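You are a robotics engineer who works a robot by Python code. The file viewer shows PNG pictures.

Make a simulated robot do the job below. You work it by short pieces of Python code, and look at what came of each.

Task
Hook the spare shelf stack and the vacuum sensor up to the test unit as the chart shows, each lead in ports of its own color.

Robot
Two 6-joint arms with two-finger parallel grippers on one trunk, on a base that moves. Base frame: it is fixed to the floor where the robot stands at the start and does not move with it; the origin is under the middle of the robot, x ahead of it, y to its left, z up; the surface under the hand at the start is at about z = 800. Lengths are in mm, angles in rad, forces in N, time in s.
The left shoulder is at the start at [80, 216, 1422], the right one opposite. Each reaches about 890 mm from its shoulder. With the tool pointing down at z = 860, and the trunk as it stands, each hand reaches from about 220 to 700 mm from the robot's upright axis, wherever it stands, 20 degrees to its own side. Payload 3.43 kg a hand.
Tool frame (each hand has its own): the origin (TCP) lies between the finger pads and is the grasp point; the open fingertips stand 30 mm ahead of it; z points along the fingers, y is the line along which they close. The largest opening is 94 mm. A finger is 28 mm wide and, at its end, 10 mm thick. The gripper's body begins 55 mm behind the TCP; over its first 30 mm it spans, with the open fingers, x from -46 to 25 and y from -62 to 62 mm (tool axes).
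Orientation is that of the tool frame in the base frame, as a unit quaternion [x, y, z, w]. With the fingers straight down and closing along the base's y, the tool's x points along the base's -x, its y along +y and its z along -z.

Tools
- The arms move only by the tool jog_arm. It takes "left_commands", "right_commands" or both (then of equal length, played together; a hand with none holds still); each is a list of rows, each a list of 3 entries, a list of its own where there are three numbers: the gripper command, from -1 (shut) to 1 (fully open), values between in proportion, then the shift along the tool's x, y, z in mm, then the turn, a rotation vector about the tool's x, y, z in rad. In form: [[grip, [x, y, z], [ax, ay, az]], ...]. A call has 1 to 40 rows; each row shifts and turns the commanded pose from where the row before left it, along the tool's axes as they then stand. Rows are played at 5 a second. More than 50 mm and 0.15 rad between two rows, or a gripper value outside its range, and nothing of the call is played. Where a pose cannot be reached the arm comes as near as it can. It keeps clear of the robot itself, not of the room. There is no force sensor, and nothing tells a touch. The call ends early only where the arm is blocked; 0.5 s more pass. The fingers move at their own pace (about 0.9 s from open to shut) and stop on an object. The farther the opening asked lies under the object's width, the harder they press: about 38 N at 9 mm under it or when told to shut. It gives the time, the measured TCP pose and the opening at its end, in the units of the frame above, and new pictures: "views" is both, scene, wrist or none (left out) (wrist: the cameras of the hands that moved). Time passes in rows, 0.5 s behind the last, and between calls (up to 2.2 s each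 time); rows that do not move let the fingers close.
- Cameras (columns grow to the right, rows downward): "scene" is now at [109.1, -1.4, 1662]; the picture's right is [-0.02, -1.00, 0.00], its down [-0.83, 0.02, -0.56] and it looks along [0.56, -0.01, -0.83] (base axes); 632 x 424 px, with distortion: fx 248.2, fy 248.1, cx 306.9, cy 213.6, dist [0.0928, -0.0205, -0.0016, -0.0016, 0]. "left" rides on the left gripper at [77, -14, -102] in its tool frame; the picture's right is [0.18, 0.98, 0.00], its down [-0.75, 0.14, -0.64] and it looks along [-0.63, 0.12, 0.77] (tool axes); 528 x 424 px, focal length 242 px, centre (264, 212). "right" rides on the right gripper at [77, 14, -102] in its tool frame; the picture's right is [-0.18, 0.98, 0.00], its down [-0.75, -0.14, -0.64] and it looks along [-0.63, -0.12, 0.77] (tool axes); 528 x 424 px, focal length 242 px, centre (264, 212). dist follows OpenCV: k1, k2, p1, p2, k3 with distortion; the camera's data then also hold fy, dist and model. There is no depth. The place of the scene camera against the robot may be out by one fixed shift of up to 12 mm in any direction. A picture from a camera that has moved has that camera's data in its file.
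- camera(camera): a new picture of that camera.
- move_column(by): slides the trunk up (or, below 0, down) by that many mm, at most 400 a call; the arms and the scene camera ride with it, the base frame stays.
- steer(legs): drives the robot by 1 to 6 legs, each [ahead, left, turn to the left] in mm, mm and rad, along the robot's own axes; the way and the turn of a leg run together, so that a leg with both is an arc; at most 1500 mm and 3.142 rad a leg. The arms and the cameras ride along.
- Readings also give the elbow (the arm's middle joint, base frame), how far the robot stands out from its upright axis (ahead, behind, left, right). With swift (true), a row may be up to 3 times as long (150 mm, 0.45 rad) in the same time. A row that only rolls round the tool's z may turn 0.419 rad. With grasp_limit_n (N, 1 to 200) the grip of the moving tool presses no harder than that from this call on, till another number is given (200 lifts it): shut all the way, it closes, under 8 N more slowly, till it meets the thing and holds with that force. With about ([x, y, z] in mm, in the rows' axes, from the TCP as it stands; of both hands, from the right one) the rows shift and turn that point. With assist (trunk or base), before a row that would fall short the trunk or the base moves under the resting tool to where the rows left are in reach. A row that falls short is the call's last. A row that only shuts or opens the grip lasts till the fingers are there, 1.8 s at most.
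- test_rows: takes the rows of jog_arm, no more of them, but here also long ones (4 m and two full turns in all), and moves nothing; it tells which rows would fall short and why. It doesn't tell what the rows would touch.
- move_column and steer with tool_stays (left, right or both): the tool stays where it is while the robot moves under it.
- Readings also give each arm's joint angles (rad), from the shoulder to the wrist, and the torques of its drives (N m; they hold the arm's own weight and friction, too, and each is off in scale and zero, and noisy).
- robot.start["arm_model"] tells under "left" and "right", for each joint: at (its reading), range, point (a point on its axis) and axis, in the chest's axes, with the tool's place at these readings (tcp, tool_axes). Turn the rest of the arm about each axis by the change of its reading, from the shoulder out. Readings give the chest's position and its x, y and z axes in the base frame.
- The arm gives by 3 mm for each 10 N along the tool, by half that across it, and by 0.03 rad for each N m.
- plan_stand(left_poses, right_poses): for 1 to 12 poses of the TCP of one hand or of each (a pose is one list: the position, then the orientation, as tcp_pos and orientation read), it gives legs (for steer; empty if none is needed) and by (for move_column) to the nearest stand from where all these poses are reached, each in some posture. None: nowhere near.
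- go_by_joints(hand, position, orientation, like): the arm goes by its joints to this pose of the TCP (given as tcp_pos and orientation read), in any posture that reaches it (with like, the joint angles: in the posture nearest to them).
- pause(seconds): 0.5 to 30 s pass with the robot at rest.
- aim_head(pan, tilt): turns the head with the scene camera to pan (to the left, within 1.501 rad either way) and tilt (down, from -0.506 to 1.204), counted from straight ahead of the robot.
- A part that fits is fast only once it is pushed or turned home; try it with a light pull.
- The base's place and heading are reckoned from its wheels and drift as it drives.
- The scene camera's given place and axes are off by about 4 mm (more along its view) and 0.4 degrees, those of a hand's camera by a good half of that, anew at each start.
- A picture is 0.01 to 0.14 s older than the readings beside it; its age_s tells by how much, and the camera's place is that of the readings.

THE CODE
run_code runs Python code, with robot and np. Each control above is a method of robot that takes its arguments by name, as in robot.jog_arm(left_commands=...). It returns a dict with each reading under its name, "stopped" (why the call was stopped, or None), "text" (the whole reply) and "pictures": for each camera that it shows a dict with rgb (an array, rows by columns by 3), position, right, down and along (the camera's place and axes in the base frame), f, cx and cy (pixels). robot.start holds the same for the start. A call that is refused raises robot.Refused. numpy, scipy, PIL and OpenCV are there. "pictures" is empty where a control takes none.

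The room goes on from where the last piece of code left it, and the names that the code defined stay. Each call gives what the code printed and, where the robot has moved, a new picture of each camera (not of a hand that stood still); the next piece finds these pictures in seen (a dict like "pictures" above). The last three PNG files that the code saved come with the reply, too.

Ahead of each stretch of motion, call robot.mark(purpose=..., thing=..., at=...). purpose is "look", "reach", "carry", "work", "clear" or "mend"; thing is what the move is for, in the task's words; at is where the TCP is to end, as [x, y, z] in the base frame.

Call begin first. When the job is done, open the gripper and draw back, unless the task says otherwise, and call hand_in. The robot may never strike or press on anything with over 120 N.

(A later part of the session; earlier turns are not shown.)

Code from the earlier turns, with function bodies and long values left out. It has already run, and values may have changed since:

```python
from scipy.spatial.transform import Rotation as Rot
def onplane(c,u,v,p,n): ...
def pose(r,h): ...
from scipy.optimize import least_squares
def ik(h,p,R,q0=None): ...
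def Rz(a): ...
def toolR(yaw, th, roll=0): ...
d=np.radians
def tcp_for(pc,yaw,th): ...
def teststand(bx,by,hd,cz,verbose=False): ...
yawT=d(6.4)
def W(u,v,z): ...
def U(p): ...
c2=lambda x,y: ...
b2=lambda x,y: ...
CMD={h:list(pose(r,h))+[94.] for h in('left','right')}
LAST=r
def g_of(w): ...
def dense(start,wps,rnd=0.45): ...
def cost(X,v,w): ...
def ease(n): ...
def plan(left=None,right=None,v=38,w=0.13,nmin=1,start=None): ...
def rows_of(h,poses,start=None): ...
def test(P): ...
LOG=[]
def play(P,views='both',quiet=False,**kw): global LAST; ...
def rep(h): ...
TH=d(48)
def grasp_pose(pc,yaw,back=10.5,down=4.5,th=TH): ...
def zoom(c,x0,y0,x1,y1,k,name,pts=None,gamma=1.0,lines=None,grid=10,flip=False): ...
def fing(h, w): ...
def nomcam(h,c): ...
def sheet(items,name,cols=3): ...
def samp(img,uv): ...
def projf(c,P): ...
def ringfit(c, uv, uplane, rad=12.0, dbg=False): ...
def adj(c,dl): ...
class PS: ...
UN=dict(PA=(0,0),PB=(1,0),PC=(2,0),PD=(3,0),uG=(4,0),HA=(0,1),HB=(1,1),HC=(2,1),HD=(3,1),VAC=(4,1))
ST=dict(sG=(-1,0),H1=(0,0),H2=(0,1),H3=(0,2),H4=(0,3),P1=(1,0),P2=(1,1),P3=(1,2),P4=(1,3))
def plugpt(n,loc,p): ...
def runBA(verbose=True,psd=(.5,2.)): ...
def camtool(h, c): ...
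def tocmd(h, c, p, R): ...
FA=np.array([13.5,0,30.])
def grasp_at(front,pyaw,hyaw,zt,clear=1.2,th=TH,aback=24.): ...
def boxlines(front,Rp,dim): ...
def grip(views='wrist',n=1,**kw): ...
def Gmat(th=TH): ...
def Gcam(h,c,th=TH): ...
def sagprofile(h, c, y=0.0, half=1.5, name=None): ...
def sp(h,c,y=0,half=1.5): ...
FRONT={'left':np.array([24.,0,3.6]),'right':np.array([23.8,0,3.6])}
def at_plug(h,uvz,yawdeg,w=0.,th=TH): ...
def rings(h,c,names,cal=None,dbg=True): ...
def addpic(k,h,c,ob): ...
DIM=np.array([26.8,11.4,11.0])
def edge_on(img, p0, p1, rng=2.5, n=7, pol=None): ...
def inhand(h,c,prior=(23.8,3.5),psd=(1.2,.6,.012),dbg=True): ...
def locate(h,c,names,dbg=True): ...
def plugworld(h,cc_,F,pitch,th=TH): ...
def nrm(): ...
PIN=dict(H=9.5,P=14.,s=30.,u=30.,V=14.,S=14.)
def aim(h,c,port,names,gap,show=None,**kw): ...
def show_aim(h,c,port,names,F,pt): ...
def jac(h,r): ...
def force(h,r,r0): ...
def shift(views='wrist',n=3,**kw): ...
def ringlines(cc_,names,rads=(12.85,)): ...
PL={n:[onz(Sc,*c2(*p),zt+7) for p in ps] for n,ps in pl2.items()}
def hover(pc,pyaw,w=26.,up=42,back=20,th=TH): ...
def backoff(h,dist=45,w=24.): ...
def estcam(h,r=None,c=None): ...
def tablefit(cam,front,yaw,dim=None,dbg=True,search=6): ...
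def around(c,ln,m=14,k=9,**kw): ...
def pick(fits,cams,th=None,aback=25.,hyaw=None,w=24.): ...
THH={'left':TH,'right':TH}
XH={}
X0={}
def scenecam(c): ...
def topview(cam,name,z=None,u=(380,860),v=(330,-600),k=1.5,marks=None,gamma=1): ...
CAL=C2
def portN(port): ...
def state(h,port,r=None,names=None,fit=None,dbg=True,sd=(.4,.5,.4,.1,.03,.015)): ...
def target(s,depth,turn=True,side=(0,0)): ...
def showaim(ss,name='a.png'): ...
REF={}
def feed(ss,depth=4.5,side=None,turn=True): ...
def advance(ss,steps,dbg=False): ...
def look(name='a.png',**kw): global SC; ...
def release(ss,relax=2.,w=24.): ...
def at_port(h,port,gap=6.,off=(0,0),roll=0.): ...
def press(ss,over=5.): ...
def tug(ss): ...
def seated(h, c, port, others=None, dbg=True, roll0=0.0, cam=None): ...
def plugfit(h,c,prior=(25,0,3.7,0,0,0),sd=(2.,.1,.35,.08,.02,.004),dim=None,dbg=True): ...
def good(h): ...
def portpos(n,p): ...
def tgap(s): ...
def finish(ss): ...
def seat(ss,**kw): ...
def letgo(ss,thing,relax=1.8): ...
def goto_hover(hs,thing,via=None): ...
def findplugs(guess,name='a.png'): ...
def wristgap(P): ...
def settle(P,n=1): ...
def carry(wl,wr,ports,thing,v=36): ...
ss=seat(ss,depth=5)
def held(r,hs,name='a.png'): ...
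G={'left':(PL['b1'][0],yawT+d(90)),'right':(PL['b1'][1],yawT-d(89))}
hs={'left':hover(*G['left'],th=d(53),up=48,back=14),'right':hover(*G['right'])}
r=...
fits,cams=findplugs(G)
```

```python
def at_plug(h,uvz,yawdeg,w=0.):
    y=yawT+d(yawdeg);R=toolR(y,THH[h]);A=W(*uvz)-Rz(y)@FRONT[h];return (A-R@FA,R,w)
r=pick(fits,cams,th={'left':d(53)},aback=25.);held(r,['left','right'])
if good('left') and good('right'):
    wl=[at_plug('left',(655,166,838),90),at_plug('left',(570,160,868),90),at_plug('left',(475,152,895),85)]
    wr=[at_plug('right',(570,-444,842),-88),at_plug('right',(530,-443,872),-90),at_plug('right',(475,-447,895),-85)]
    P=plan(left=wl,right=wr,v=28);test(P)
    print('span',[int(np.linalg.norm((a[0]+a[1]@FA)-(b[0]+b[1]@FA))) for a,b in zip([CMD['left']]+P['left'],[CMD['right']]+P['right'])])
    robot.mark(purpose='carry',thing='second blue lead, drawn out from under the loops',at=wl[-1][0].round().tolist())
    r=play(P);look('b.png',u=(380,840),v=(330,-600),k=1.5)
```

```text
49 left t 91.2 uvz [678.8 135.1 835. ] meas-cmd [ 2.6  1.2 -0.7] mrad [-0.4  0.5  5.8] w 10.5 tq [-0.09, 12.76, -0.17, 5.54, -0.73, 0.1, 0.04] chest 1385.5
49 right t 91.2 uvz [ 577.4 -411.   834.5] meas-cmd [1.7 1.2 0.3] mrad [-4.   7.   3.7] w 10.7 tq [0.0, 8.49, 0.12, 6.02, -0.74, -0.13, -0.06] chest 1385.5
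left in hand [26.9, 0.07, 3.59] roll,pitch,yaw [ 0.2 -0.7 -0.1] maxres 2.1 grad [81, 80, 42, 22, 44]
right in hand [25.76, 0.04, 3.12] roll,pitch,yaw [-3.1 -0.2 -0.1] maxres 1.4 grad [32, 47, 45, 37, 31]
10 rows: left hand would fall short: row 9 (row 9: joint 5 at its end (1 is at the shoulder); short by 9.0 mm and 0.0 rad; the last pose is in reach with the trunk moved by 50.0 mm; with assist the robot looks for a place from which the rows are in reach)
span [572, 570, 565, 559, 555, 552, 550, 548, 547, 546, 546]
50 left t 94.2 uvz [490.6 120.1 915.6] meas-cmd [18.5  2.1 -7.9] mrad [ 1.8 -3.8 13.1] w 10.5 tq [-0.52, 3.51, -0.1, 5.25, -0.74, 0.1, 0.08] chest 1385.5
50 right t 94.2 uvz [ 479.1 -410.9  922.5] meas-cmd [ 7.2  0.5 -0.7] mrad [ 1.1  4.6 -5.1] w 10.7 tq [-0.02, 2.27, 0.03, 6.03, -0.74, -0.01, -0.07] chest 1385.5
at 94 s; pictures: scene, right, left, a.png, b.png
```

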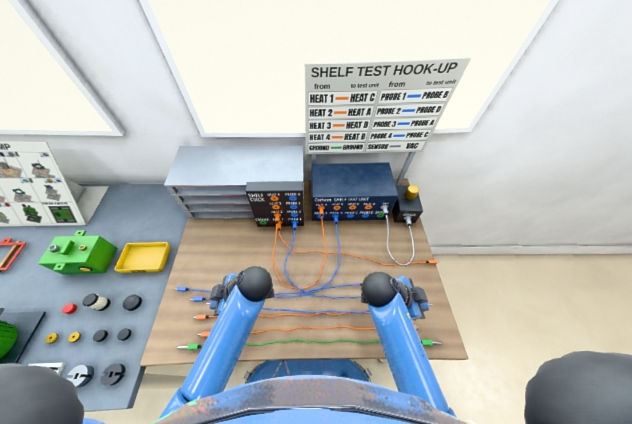

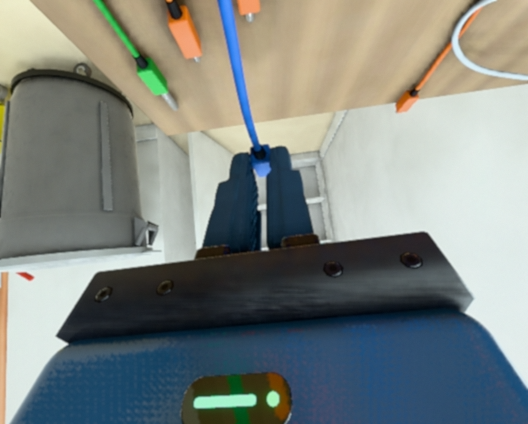

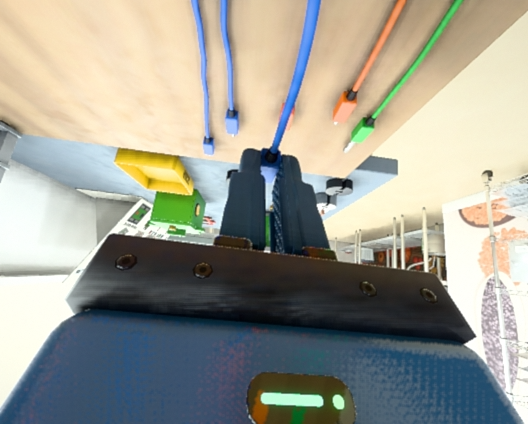

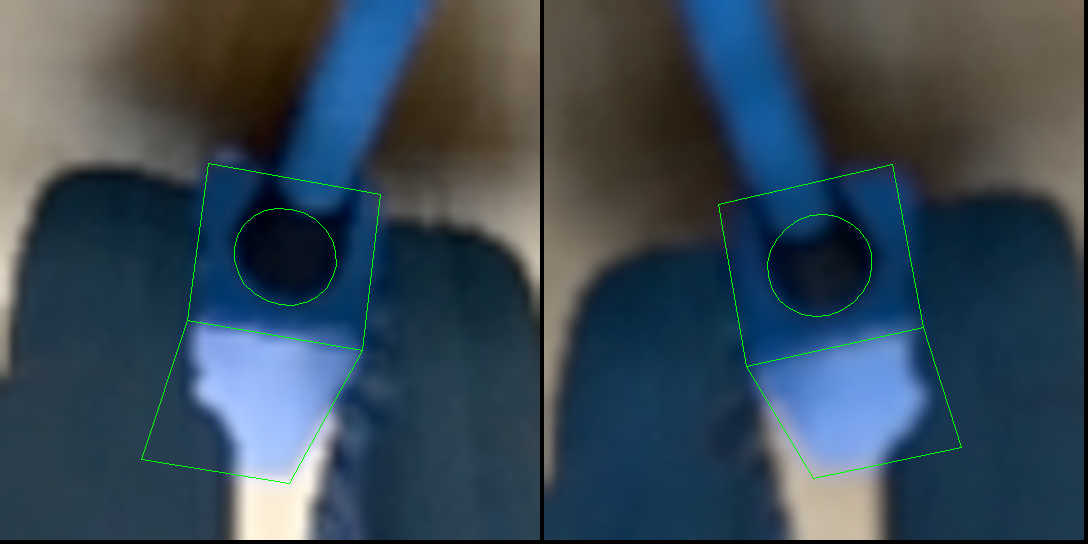

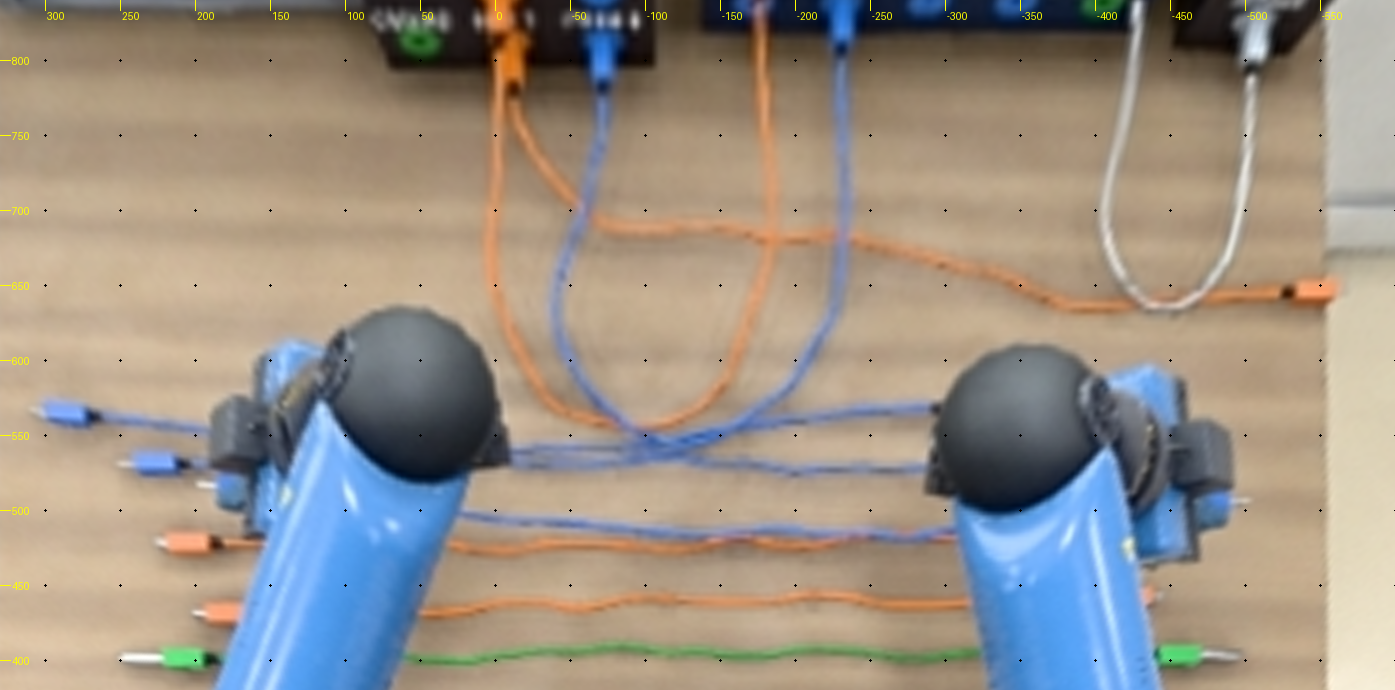

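```python
print(r['text'])
for h in('left','right'):
    p,R=pose(r,h)
    for k in(-3,-2,-1): print(h,k,U(p-P[h][k][0]),U(Rot.from_matrix(R@P[h][k][1].T).as_rotvec())*1e3)
print(robot.test_rows(left_commands=[[-1,[0,0,0],[0,0,0]]])['text'])
```

```text
time_s: 94.2
left_tcp_pos: [474.2, 174.0, 915.6]
left_orientation: [0.683, -0.657, -0.228, -0.222]
left_width: 10.5
left_joint angles: [-0.45, -0.314, 0.0, 2.155, -0.67, -2.007, 1.703]
left_joint torques: [-0.52, 3.51, -0.1, 5.25, -0.74, 0.1, 0.08]
left_elbow: [180.2, 154.0, 1031.2]
left hand out of reach, approached as far as the arm can: row 9 (row 9: joint 5 at its end (1 is at the shoulder); short by 10.0 mm and 0.0 rad)
right_tcp_pos: [521.9, -354.9, 922.5]
right_orientation: [0.593, 0.722, -0.229, 0.275]
right_width: 10.7
right_joint angles: [-0.274, -0.408, 0.0, 2.204, -0.757, -1.874, 1.562]
right_joint torques: [-0.02, 2.27, 0.03, 6.03, -0.74, -0.01, -0.07]
right_elbow: [201.6, -339.7, 1042.8]
left joints allow a turn about the tool's z of: [4.712, -1.222]
right joints allow a turn about the tool's z of: [1.396, -4.538]
trunk travel left (down, up): [-717.0, 123.0]
robot x, y, heading: [198.0, -90.9, 0.123]
stands out: [352.0, 381.0, 379.0, 378.0]
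chest position: [199.8, -95.5, 1385.5]
chest axes: [[0.9929, 0.1186, -0.0002], [-0.1186, 0.9929, 0.0], [0.0002, 0.0, 1.0]]
head pan, tilt: [-0.019, 0.974]
left -3 [-8.2 -0.  -0.5] [  1.9  -3.8 -10.7]
left -2 [ 9.6  1.4 -5.4] [ 1.8 -3.8  5.2]
left -1 [18.5  2.1 -7.9] [ 1.8 -3.8 13.1]
right -3 [-9.3 -0.7  5.9] [ 1.1  4.6 19.8]
right -2 [1.7 0.1 1.5] [1.1 4.6 3.2]
right -1 [ 7.2  0.5 -0.7] [ 1.1  4.6 -5.1]
every row is in reach
at 94 s; pictures: scene
```

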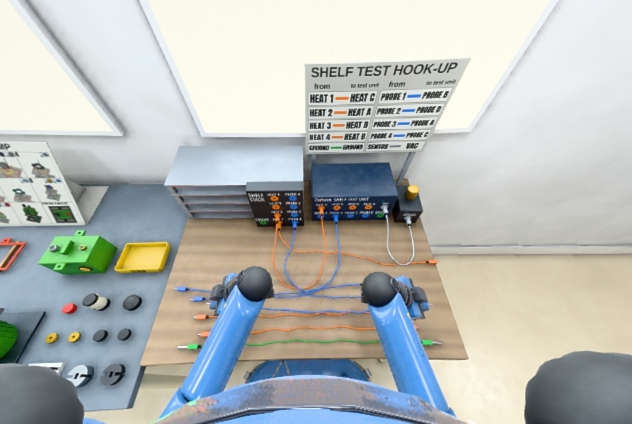

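```python
CMD['right']=list(P['right'][-2]);p,R=pose(r,'left');CMD['left']=[p-W(1,1,-.8),R,0.]
wl=[at_plug('left',(605,125,930),58),at_plug('left',(668,-45,932),10),at_port('left','P2',36,(0,12)),at_port('left','P2',7)]
wr=[at_plug('right',(585,-415,918),-52),at_plug('right',(685,-330,890),-6),at_port('right','PD',36,(8,8)),at_port('right','PD',7)]
ss=carry(wl,wr,dict(left='P2',right='PD'),'second blue lead to PROBE 2 and PROBE D')
```

```text
wrist gap 243
17 every row is in reach
51 left t 98.1 uvz [738.4 -70.6 914.1] meas-cmd [2.1 3.8 1.5] mrad [-1.2  5.1  4.8] w 10.5 tq [-0.33, 11.6, -0.22, 6.59, -0.45, 0.74, 0.08] chest 1385.5
51 right t 98.1 uvz [ 759.5 -337.6  866. ] meas-cmd [ 0.5  0.9 -0.6] mrad [1.6 2.1 1.1] w 10.7 tq [-0.3, 12.55, 0.11, 7.25, -0.02, 1.03, -0.03] chest 1385.5
left in hand [26.82, 0.06, 3.67] roll,pitch,yaw [-2.9  0.2 -0.1] maxres 1.3 grad [43, 43, 38, 23, 40]
   left P2 TIP [-6.05, 2.63, 2.08] face gap 20.05 yaw,pitch [0.4 0.7] rings ['sG', 'PA', 'HB'] 0.05
right in hand [25.74, 0.04, 2.93] roll,pitch,yaw [-1.4 -0.1 -0.1] maxres 1.4 grad [48, 53, 44, 49, 41]
   right PD TIP [-6.99, 1.22, 0.19] face gap 20.99 yaw,pitch [ 0.1 -0. ] rings ['PA', 'PC', 'uG', 'HB', 'HC'] 0.26
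at 98 s; pictures: scene, right, left, b.png
```

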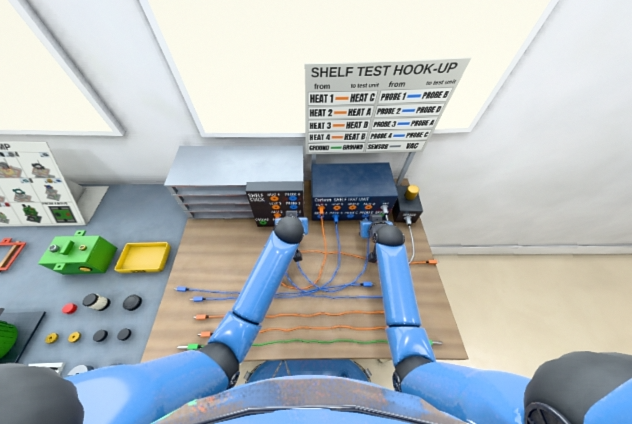

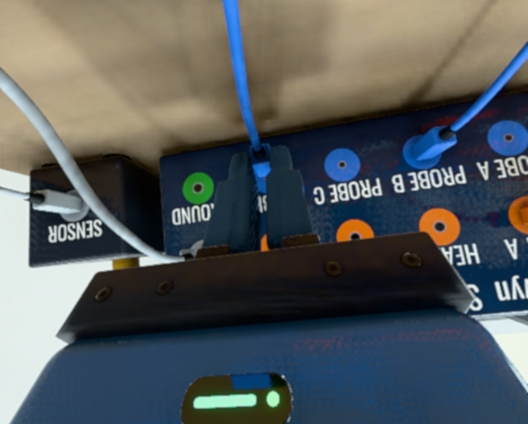

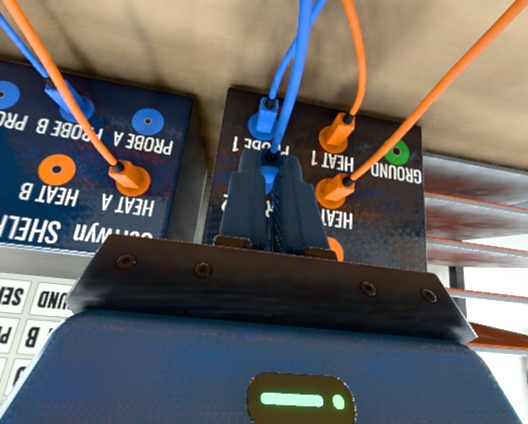

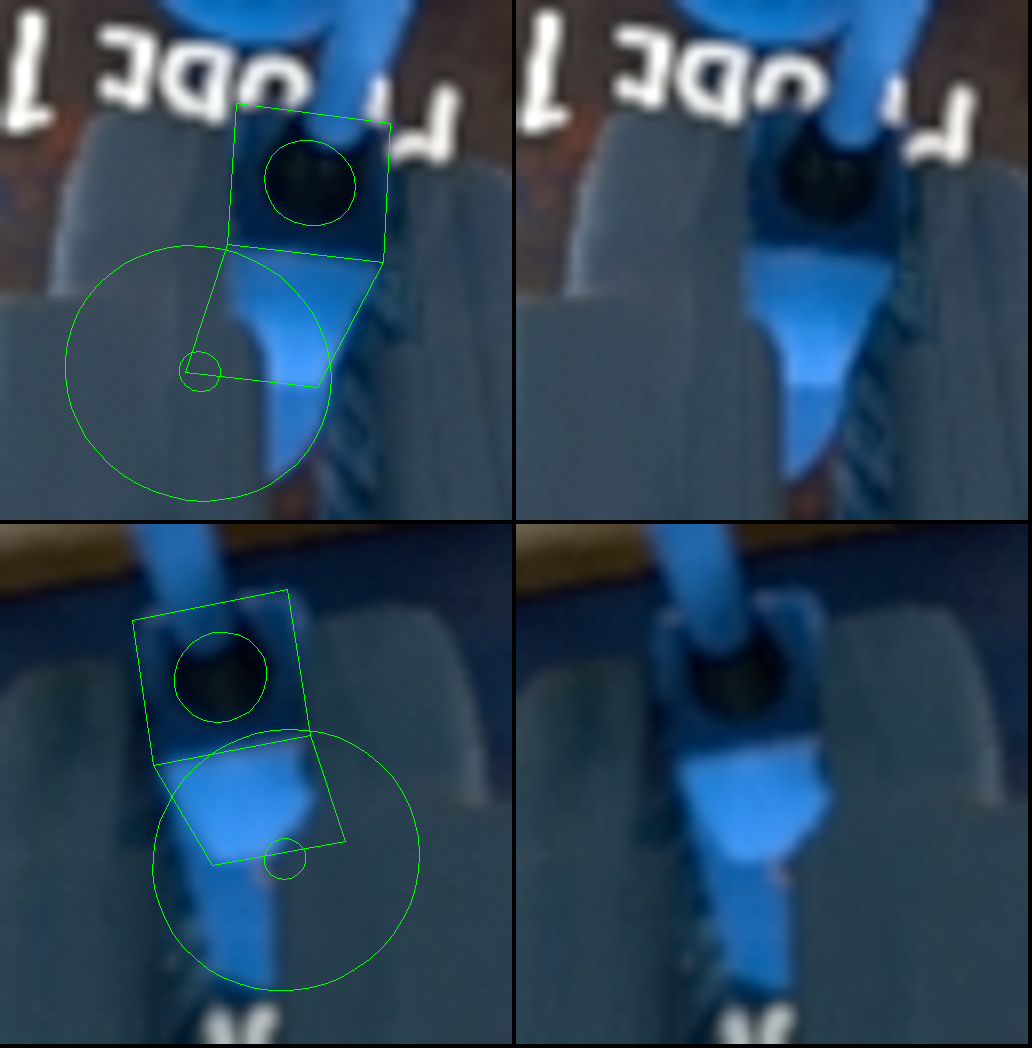

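```python
CMD['left'][0]=CMD['left'][0]+W(1.,2.2,2.3)
ALL=list(ST)+list(UN)+['SEN']
_state=state
def state(h,port,r=None,names=None,**kw): return _state(h,port,r,names=names or [n for n in ALL if n!=port],**kw)
ss=[state('left','P2'),state('right','PD')]
def feed(ss,depth=4.5,side=None,turn=True):
    P={};big=max(np.abs(s['e'][1:]).max() for s in ss)>1.5
    for s in ss:
        h=s['h'];REF[h]=LAST;sd_=(side or {}).get(h,(0,0));e0=s['e'][0]
        a=min(e0+1.5,-2.5)
        P[h]=[target(s,x,turn,sd_) for x in([a-.7] if big else [])+[a,a+(depth-a)*.25,a+(depth-a)*.65,depth]]
    r=play(P,views='wrist',quiet=True);out=[]
    for s in ss:
        n=state(s['h'],s['port']);n['F']=force(s['h'],r,REF[s['h']]);n['cmd']=depth;print('      force',n['F']);out.append(n)
    return out
robot.mark(purpose='work',thing='plug the second blue lead into PROBE 2 and PROBE D',at=target(ss[0],14)[0].round().tolist())
ss=seat(ss,depth=5)
look('b.png',u=(380,840),v=(330,-600),k=1.5)
```

```text
left in hand [26.82, 0.06, 3.67] roll,pitch,yaw [-2.9  0.2 -0.1] maxres 1.3 grad [43, 43, 38, 23, 40]
   left P2 TIP [-6.03, 2.58, 2.06] face gap 20.03 yaw,pitch [0.4 0.7] rings ['sG', 'H1', 'PA', 'HA', 'HB'] 0.09
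right in hand [25.74, 0.04, 2.93] roll,pitch,yaw [-1.4 -0.1 -0.1] maxres 1.4 grad [48, 53, 44, 49, 41]
   right PD TIP [-6.99, 1.22, 0.19] face gap 20.99 yaw,pitch [ 0.1 -0. ] rings ['PA', 'PC', 'uG', 'HB', 'HC'] 0.26
left in hand [26.81, 0.06, 3.67] roll,pitch,yaw [-2.9  0.2 -0.1] maxres 1.4 grad [33, 35, 29, 22, 39]
   left P2 TIP [4.91, -0.31, -0.54] face gap 9.09 yaw,pitch [-0.1  0.2] rings ['H1', 'H2', 'PA', 'HA', 'HB'] 0.09
      force [ 2.4 -0.5 -1.6]
right in hand [25.78, 0.06, 2.99] roll,pitch,yaw [-1.8 -0.1 -0.1] maxres 1.4 grad [43, 48, 36, 37, 36]
   right PD TIP [3.23, -0.1, 0.49] face gap 10.77 yaw,pitch [ 0.  -0.1] rings ['PC', 'uG', 'HB', 'HC'] 0.19
      force [ 6.3 -0.1 -2.6]
   left P2 TIP [14.19, -0.24, -0.61] face gap -0.19 yaw,pitch [-0.1 -0.6] rings ['H1', 'H2', 'PA', 'HA', 'HB'] 0.1
      force [10.7 -1.1 -2. ] meas-cmd [-2.1  1.  -1.1]
   right PD TIP [12.57, -0.09, 0.52] face gap 1.43 yaw,pitch [ 0.  -0.5] rings ['PC', 'uG', 'HB'] 0.02
      force [15.3 -0.3 -3.5] meas-cmd [-4.5  1.2  1.6]
true gaps [np.float64(1.72), np.float64(-0.19)]
NOT HOME
at 101 s; pictures: scene, right, left, a.png, b.png
```

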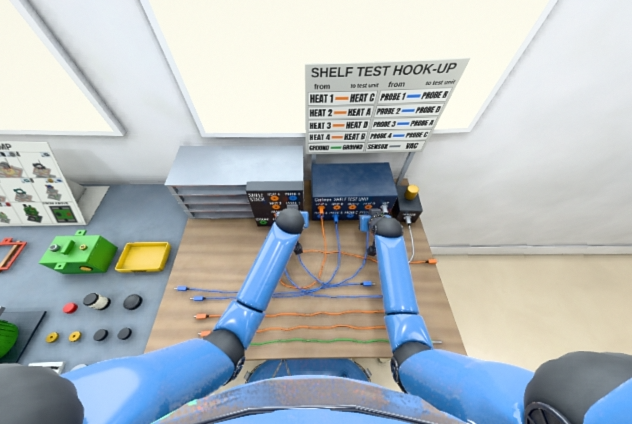

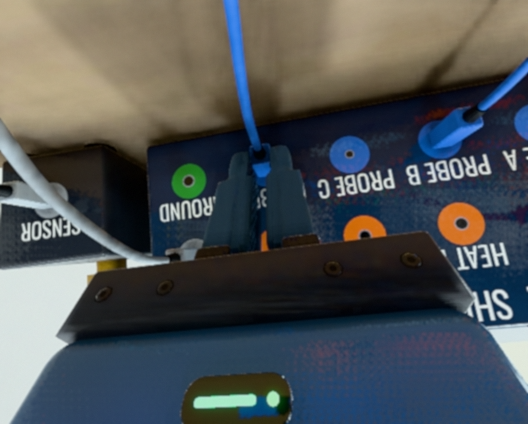

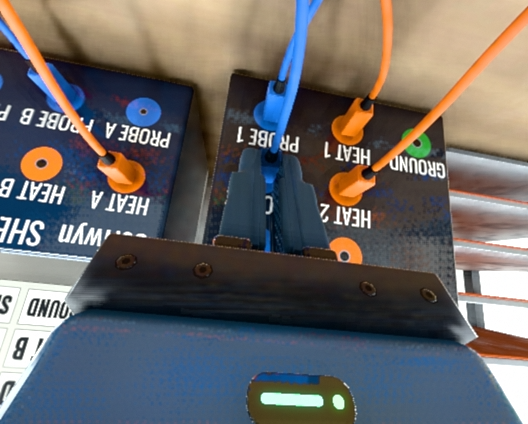

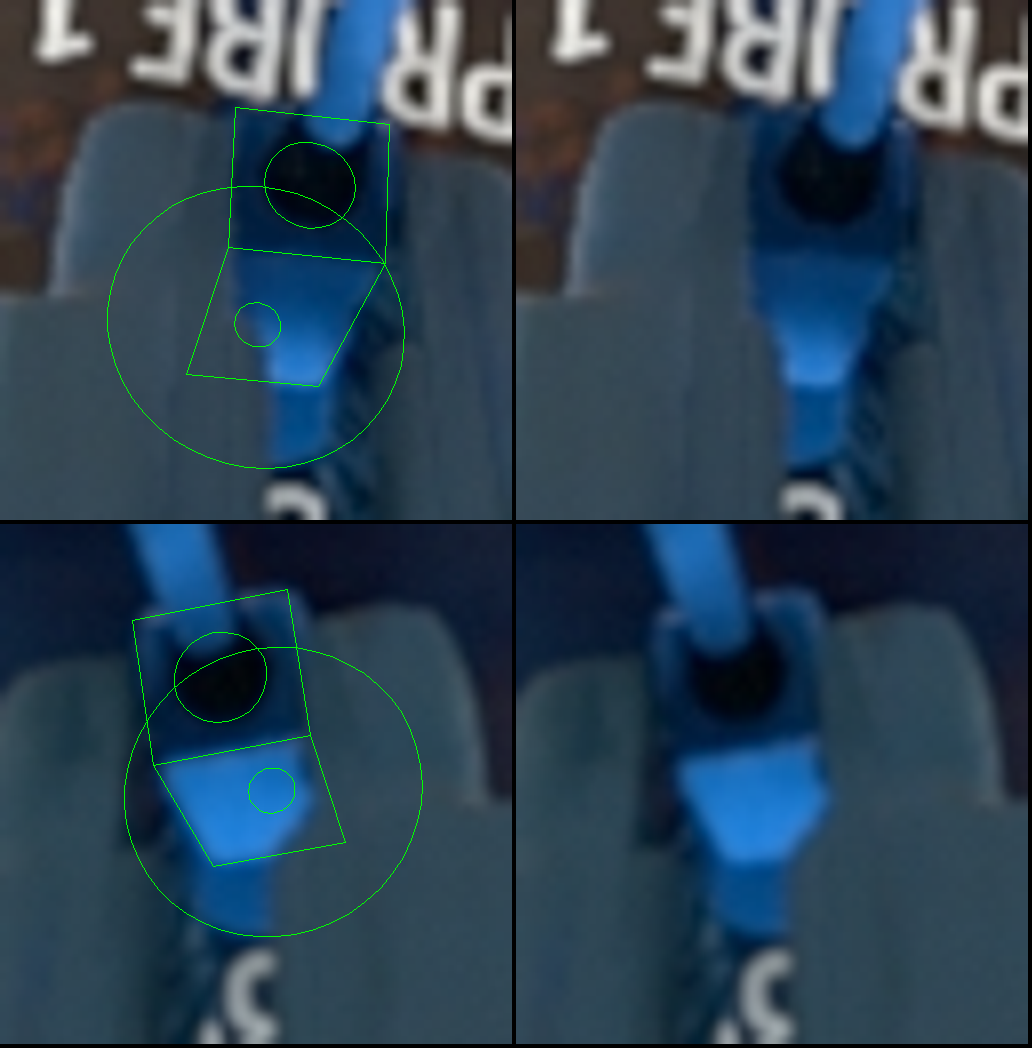

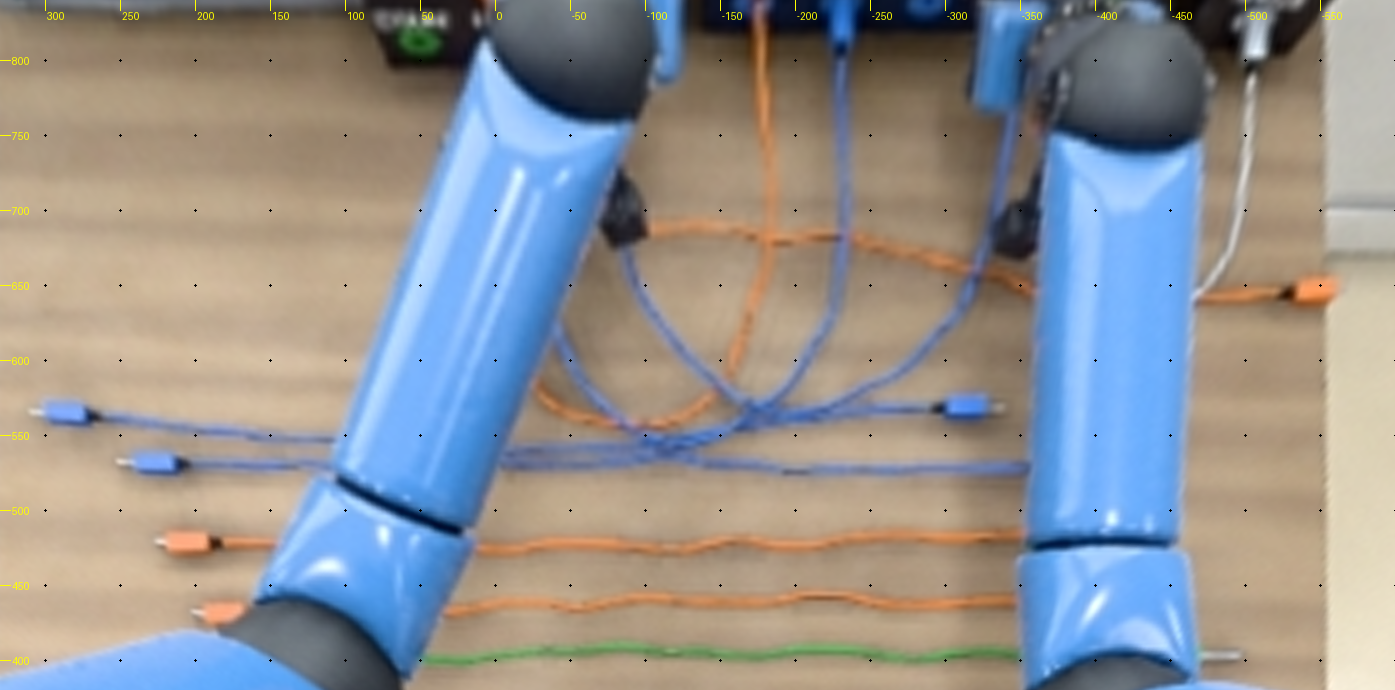

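```python
def tgap(s):
    c=s['cam']['position'];v=s['N'].T@(s['pf']-c);return s['gap']-s['e'][2]/(-v[2]/v[0])
s0=advance([ss[0]],[1.5,2.5])[0];print(tgap(ss[0]),tgap(s0));ss[0]=s0
```

```text
left P2 TIP [16.45, -0.26, -0.76] face gap -2.45 yaw,pitch [-0.1 -0.8] rings ['H1', 'H2', 'H3', 'PA', 'HA', 'HB'] 0.13
      force [11.1 -1.  -2.4] meas-cmd [-4.  -0.9 -1.6]
1.2542730617859161 -0.6491811785182566
at 102 s; pictures: scene
```

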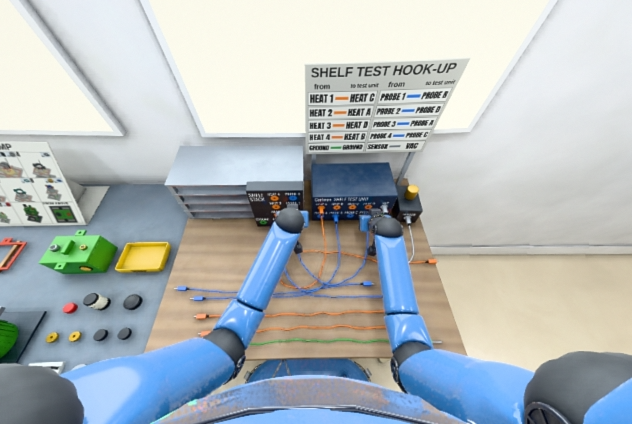

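```python
s1=advance([ss[0]],[1.2,2.2])[0];print(tgap(s1))
if s1['gap']>s0['gap']-.8:
    ss[0]=s1;ss[1]=state('right','PD',r=LOG[-3][0]);ss[1]['F']=np.array([15.,0,0]);g0=[s['gap'] for s in ss]
    ss=tug(ss);print([round(s['gap']-g,2) for s,g in zip(ss,g0)])
```

```text
left P2 TIP [16.41, -0.26, -0.84] face gap -2.42 yaw,pitch [-0.1 -1.1] rings ['H1', 'H2', 'H3', 'PA', 'HA', 'HB'] 0.16
      force [13.2 -0.8 -2.1] meas-cmd [-6.1 -0.9 -1.5]
-0.4343682212366149
right in hand [25.76, 0.04, 3.0] roll,pitch,yaw [-1.5  0.  -0.1] maxres 1.0 grad [44, 48, 37, 42, 43]
   right PD TIP [12.57, -0.09, 0.52] face gap 1.43 yaw,pitch [ 0.  -0.5] rings ['PC', 'uG', 'HB'] 0.02
   left P2 TIP [16.44, -0.24, -0.81] face gap -2.44 yaw,pitch [-0.1 -0.7] rings ['H1', 'H2', 'PA', 'HA', 'HB'] 0.09
      force [ 2.2 -0.7 -0.6] meas-cmd [ 2.  -0.9 -1.9]
   right PD TIP [12.55, -0.09, 0.67] face gap 1.45 yaw,pitch [0.  0.3] rings ['PC', 'uG', 'HB', 'HC'] 0.21
      force [-1.  -0.  -0.4] meas-cmd [2.9 1.2 1.1]
[np.float64(-0.03), np.float64(0.02)]
at 103 s; pictures: scene
```

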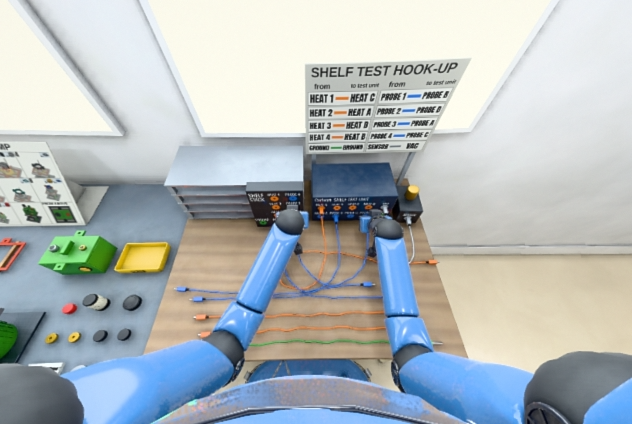

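```python
letgo(ss,'second blue lead',relax=1.2)
play(plan(left=[backoff('left',30)],right=[backoff('right',30)],v=25),views='none',quiet=True)
b4_={h:pose(LAST,h)[0] for h in CMD}
r=robot.move_column(by=45);LAST=r
for h in CMD: CMD[h][0]=CMD[h][0]+[0,0,45];print(h,U(pose(r,h)[0]-b4_[h]),U(pose(r,h)[0]-CMD[h][0]))
def go(W_,thing,v=38,purpose='reach'):
    P=plan(v=v,**W_);t=robot.test_rows(**{h+'_commands':rows_of(h,P[h]) for h in P})['text'];print(len(list(P.values())[0]),t)
    if len(P)>1: print('wrist gap',wristgap(P))
    if 'every row is in reach' not in t or (len(P)>1 and wristgap(P)<135): raise RuntimeError('path not played')
    robot.mark(purpose=purpose,thing=thing,at=list(W_.values())[0][-1][0].round().tolist())
    return play(P)
G={'left':(W(565,286,0),yawT+d(86)),'right':(W(568,-313,0),yawT-d(89))}
r=go(dict(left=[(W(650,-45,975),toolR(yawT+d(15),d(51)),26),(W(600,130,935),toolR(yawT+d(60),TH),26),hover(*G['left'])],right=[(W(660,-322,925),toolR(yawT-d(25),TH),26),hover(*G['right'])]),'both plugs of the third blue lead')
fits,cams=findplugs(G)
look('b.png',u=(380,840),v=(330,-600),k=1.5)
```

```text
P2 seated gap -0.72 roll 2.3 side [-0.2  0. ] maxres 2.7
PD seated gap 1.06 roll -2.3 side [-0.  0.] maxres 2.9
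left [ 0.2 -0.4 43.4] [ 2.8  0.5 -3.2]
right [ 0.7 -0.4 41.9] [ 1.2 -0.1 -3.1]
14 every row is in reach
wrist gap 184
59 left t 109.8 uvz [561.2 244.6 872.6] meas-cmd [-1.  -0.9 -2.7] mrad [-1.  -0.3  6.5] w 26.0 tq [-0.44, 6.06, -0.12, 5.73, -0.95, 0.09, 0.07] chest 1429.4
59 right t 109.8 uvz [ 568.2 -271.8  874.5] meas-cmd [ 0.9  0.5 -0.8] mrad [-5.   1.9 -2.4] w 25.6 tq [-0.15, 11.02, 0.13, 5.98, -0.57, -0.56, -0.11] chest 1429.4
plug front [565.3 298.7 806.3] yaw 85.7 res [-0.7 -0.3  0.8 -0.5  0.5 -0.5 -0.8  1.2 -2.6  1.4 -2.6  1.4  0.5  0.3]
plug front [ 568.6 -324.   806.3] yaw -89.8 res [-0.2 -1.   0.6 -1.2  0.9 -0.4 -1.3  0.7 -1.5  1.8 -1.2  2.   0.4 -0.7]
at 110 s; pictures: scene, right, left, rel.png, a.png, b.png
```

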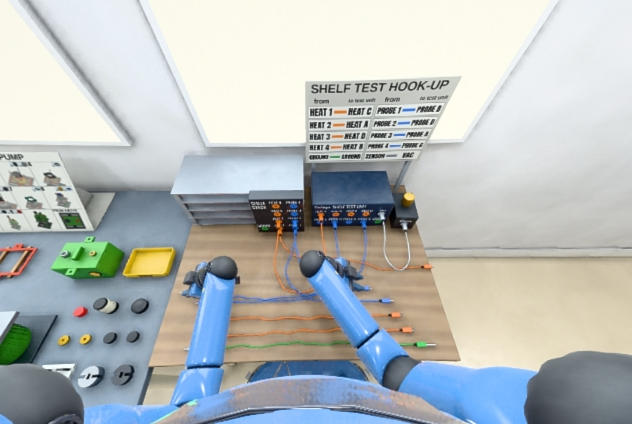

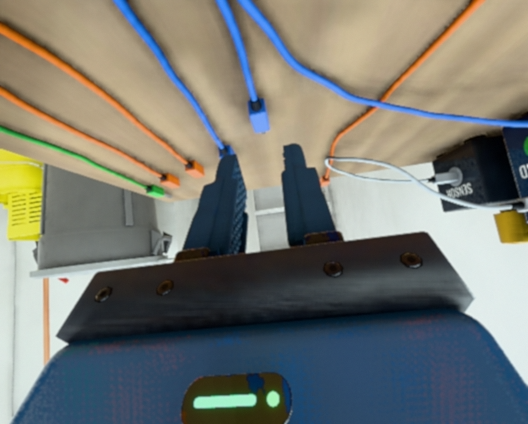

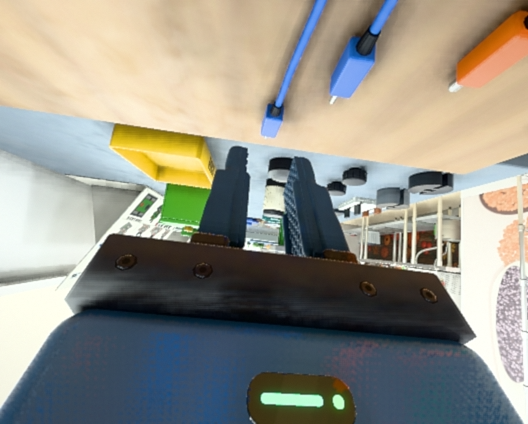

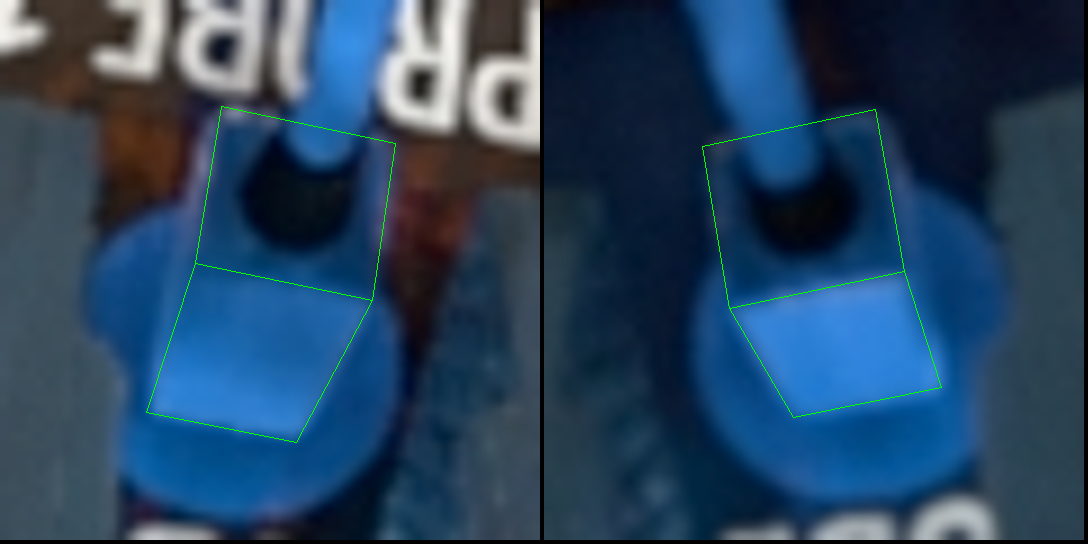

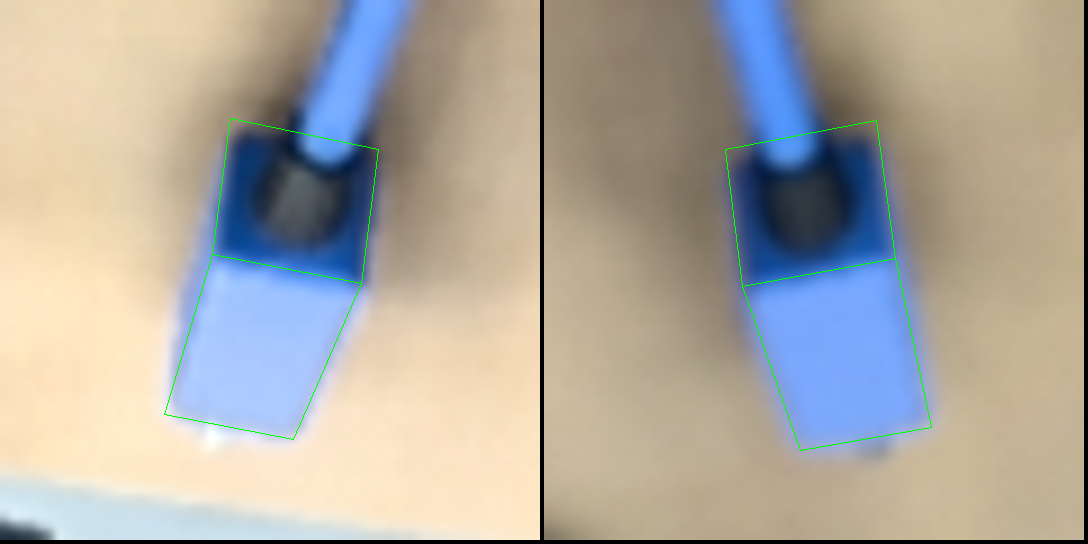

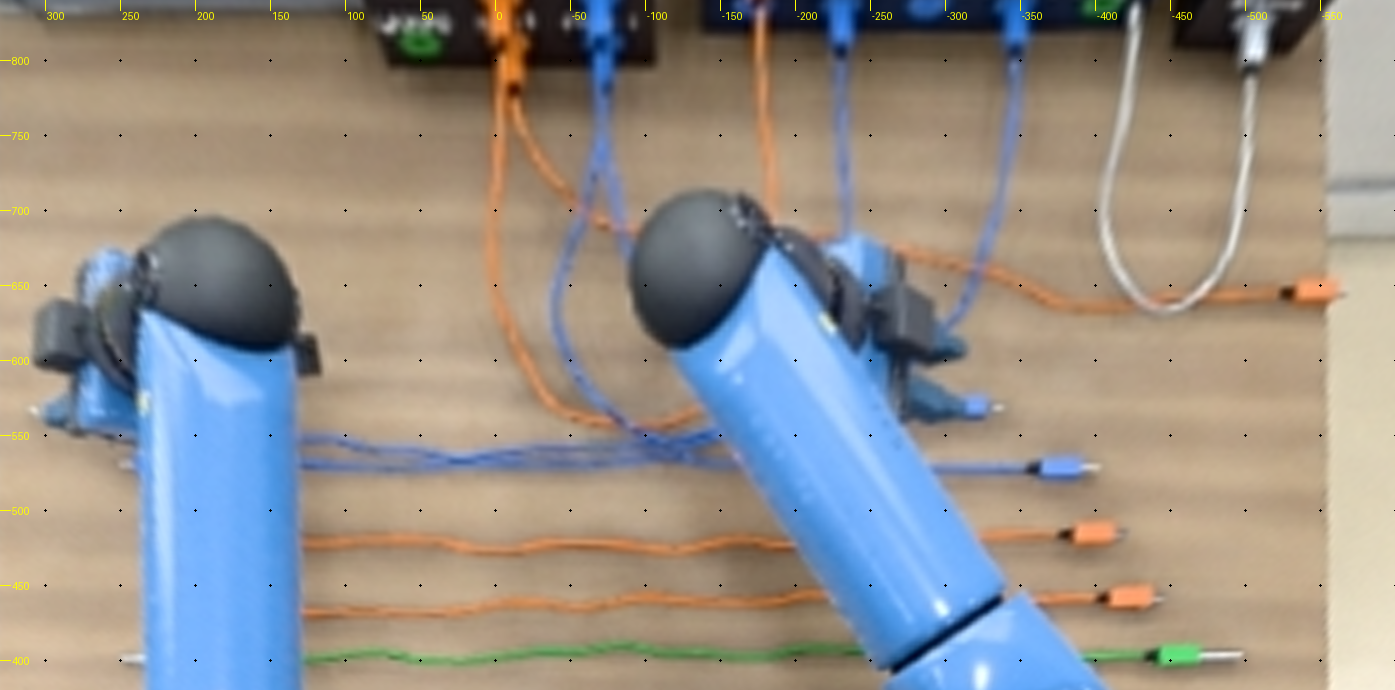

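```python
def sidecheck(h,c,port,gap=0.,roll=0.,k=9,R_=30):
    cc_,ob=locate(h,c,ALL,dbg=False);N=portN(port);X=portpos(port,CAL);L,Wd,H=DIM
    if port in ob: X=onplane(cc_,*ob[port][0],X,N[:,0])
    Rp=N@Rot.from_euler('x',roll).as_matrix();F=X-N[:,0]*gap
    V=lambda a,b,c_:F+Rp@[a*L,b*Wd/2,c_*H/2]
    sd=np.sign((N.T@(cc_['position']-X))[1])
    ln=[projf(cc_,np.array(l)) for l in[[V(-1,-1,1),V(-1,1,1),V(0,1,1),V(0,-1,1),V(-1,-1,1),V(-1,-1,-1),V(-1,1,-1),V(-1,1,1)],[V(-1,sd,-1),V(0,sd,-1),V(0,sd,1)]]]
    a=np.linspace(0,2*np.pi,50);ln.append(projf(cc_,X+np.c_[0*a,12.85*np.cos(a),12.85*np.sin(a)]@N.T))
    x,y=projf(cc_,X-N[:,0]*10).astype(int);return (c,x-R_,y-R_,x+R_,y+R_,k,dict(lines=ln,grid=0,gamma=.75))
rl=[l[0] for l in LOG if 'left' in l[0]['pictures'] and 'right' in l[0]['pictures'] and U(l[0]['right_tcp_pos'])[0]>770][-1]
cl,cr=rl['pictures']['left'],rl['pictures']['right']
sheet([sidecheck('left',cl,p,k=7) for p in('H1','H2','P1','HA','PB')]+[sidecheck('right',cr,'PB',k=7)],'a.png',3)
```

```text
at 110 s; pictures: a.png
```

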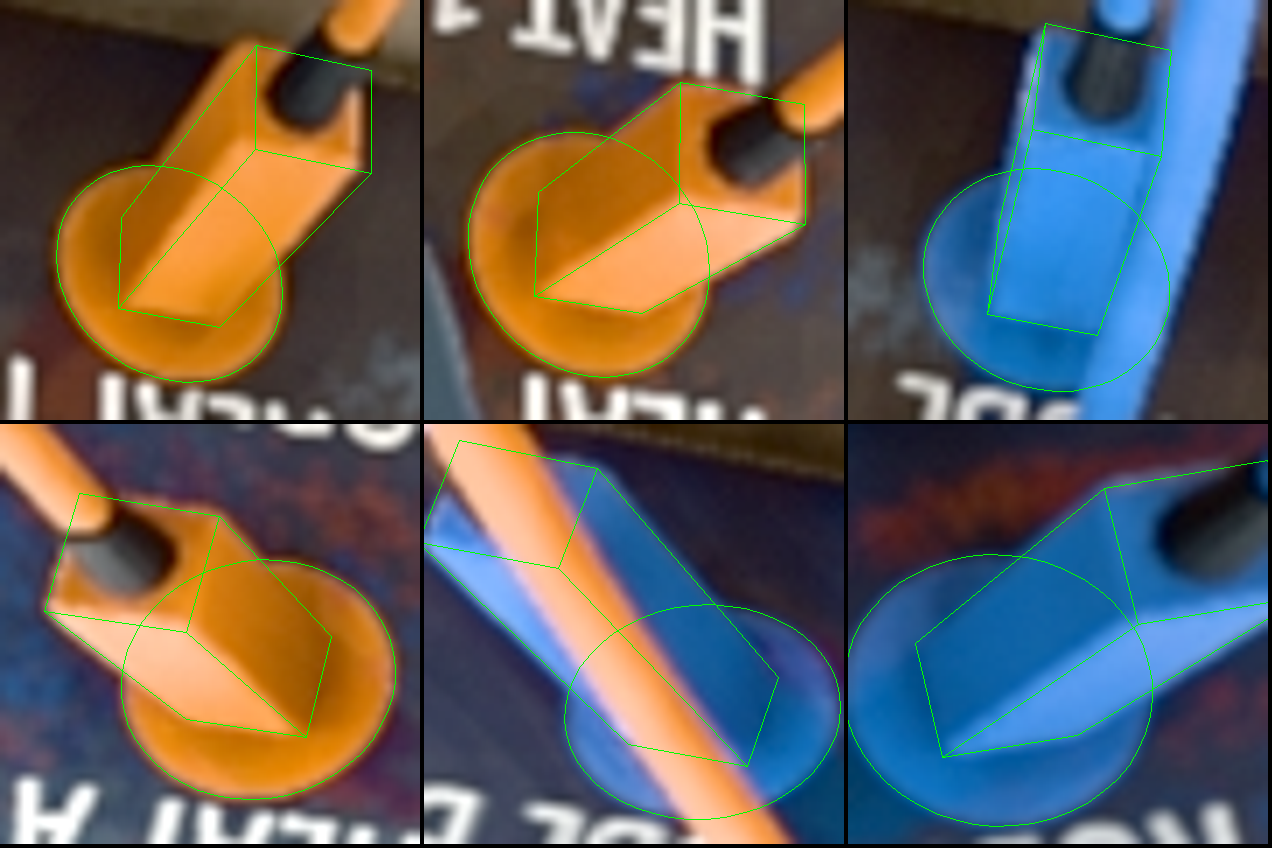

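```python
def multifit(port,views,dim=None,x0=None,dbg=True):
    L,Wd,H=dim if dim is not None else DIM;N=portN(port);w=Wd/2;t=H/2;VV=[]
    for h,c in views:
        cc_,ob=locate(h,c,ALL,dbg=False);X=portpos(port,CAL);v=N.T@(cc_['position']-X);sd=np.sign(v[1])
        if port in ob: X=onplane(cc_,*ob[port][0],X,N[:,0])
        E=[([-L,y-1.3,t],[-L,y+1.3,t]) for y in(-3.5,0,3.5)]+[([0,y-1.3,t],[0,y+1.3,t]) for y in(-3,3)]
        E+=[([x-2,-sd*w,t],[x+2,-sd*w,t]) for x in(-4,-18,-23)]+[([-L,-sd*w,z-1.3],[-L,-sd*w,z+1.3]) for z in(-2,2.5)]
        if abs(v[1])>35: E+=[([x-2,sd*w,t],[x+2,sd*w,t]) for x in(-4,-13,-23)]+[([x-2,sd*w,-t],[x+2,sd*w,-t]) for x in(-19,-24)]
        else: E+=[([-L,sd*w,z-1.3],[-L,sd*w,z+1.3]) for z in(-2,2.5)]
        VV.append((cc_,X,np.array(E,float)))
    def T_(x,X): return X+N@[-x[0],x[1],x[2]],N@Rot.from_euler('xyz',[x[3],-x[4],x[5]]).as_matrix()
    def P_(x,v): F,Rp=T_(x,v[1]);return projf(v[0],F+v[2]@Rp.T)
    x=np.zeros(6) if x0 is None else np.array(x0,float)
    for it in range(4):
        M=[[edge_on(v[0]['rgb'],*q,rng=(2.2,1.6,1.2,1.)[it],n=5) for q in P_(x,v)] for v in VV]
        s=least_squares(lambda x:np.r_[[(q.mean(0)-m[2])@m[3]/.35*min(1,m[1]/15) for v,Mv in zip(VV,M) for q,m in zip(P_(x,v),Mv)],x[1:3]/.25,x[3:]/[.3,.1,.1]],x,loss='cauchy',f_scale=1.5);x=s.x
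    print(port,'gap',round(x[0],2),'side',x[1:3],'roll,pitch,yaw',np.degrees(x[3:]),'med res',round(np.median(np.abs(s.fun)),2))
    return [around(v[0],[projf(v[0],l) for l in boxlines(*T_(x,v[1]),(L,Wd,H))],k=7,gamma=.75) for v in VV]
vl=[('left',LOG[i][0]['pictures']['left']) for i in(43,46,51)]+[('left',cl)]
its=multifit('H1',vl+[('left',LOG[39][0]['pictures']['left'])],x0=[0,0,0,0,0,.04]);its2=multifit('H2',vl[2:]);multifit('HA',vl[2:]);multifit('PB',[('right',cr),('right',LOG[51][0]['pictures']['right'])]);multifit('SEN',[('right',LOG[28][0]['pictures']['right']),('right',LOG[32][0]['pictures']['right'])])
sheet(its+its2[:1],'a.png',3)
```

```text
H1 gap 0.8 side [-0.2  0.1] roll,pitch,yaw [1.8 1.3 3. ] med res 0.84
H2 gap -0.14 side [0.  0.1] roll,pitch,yaw [ 3.   2.  -1.5] med res 0.57
HA gap 0.82 side [0.1 0.2] roll,pitch,yaw [-3.7  1.7  1.4] med res 0.76
PB gap -0.55 side [-0. -0.] roll,pitch,yaw [ 4.4  1.8 -1.9] med res 0.66
SEN gap 0.36 side [ 0.1 -0. ] roll,pitch,yaw [-1.5  0.8  0.2] med res 0.31
at 110 s; pictures: a.png
```

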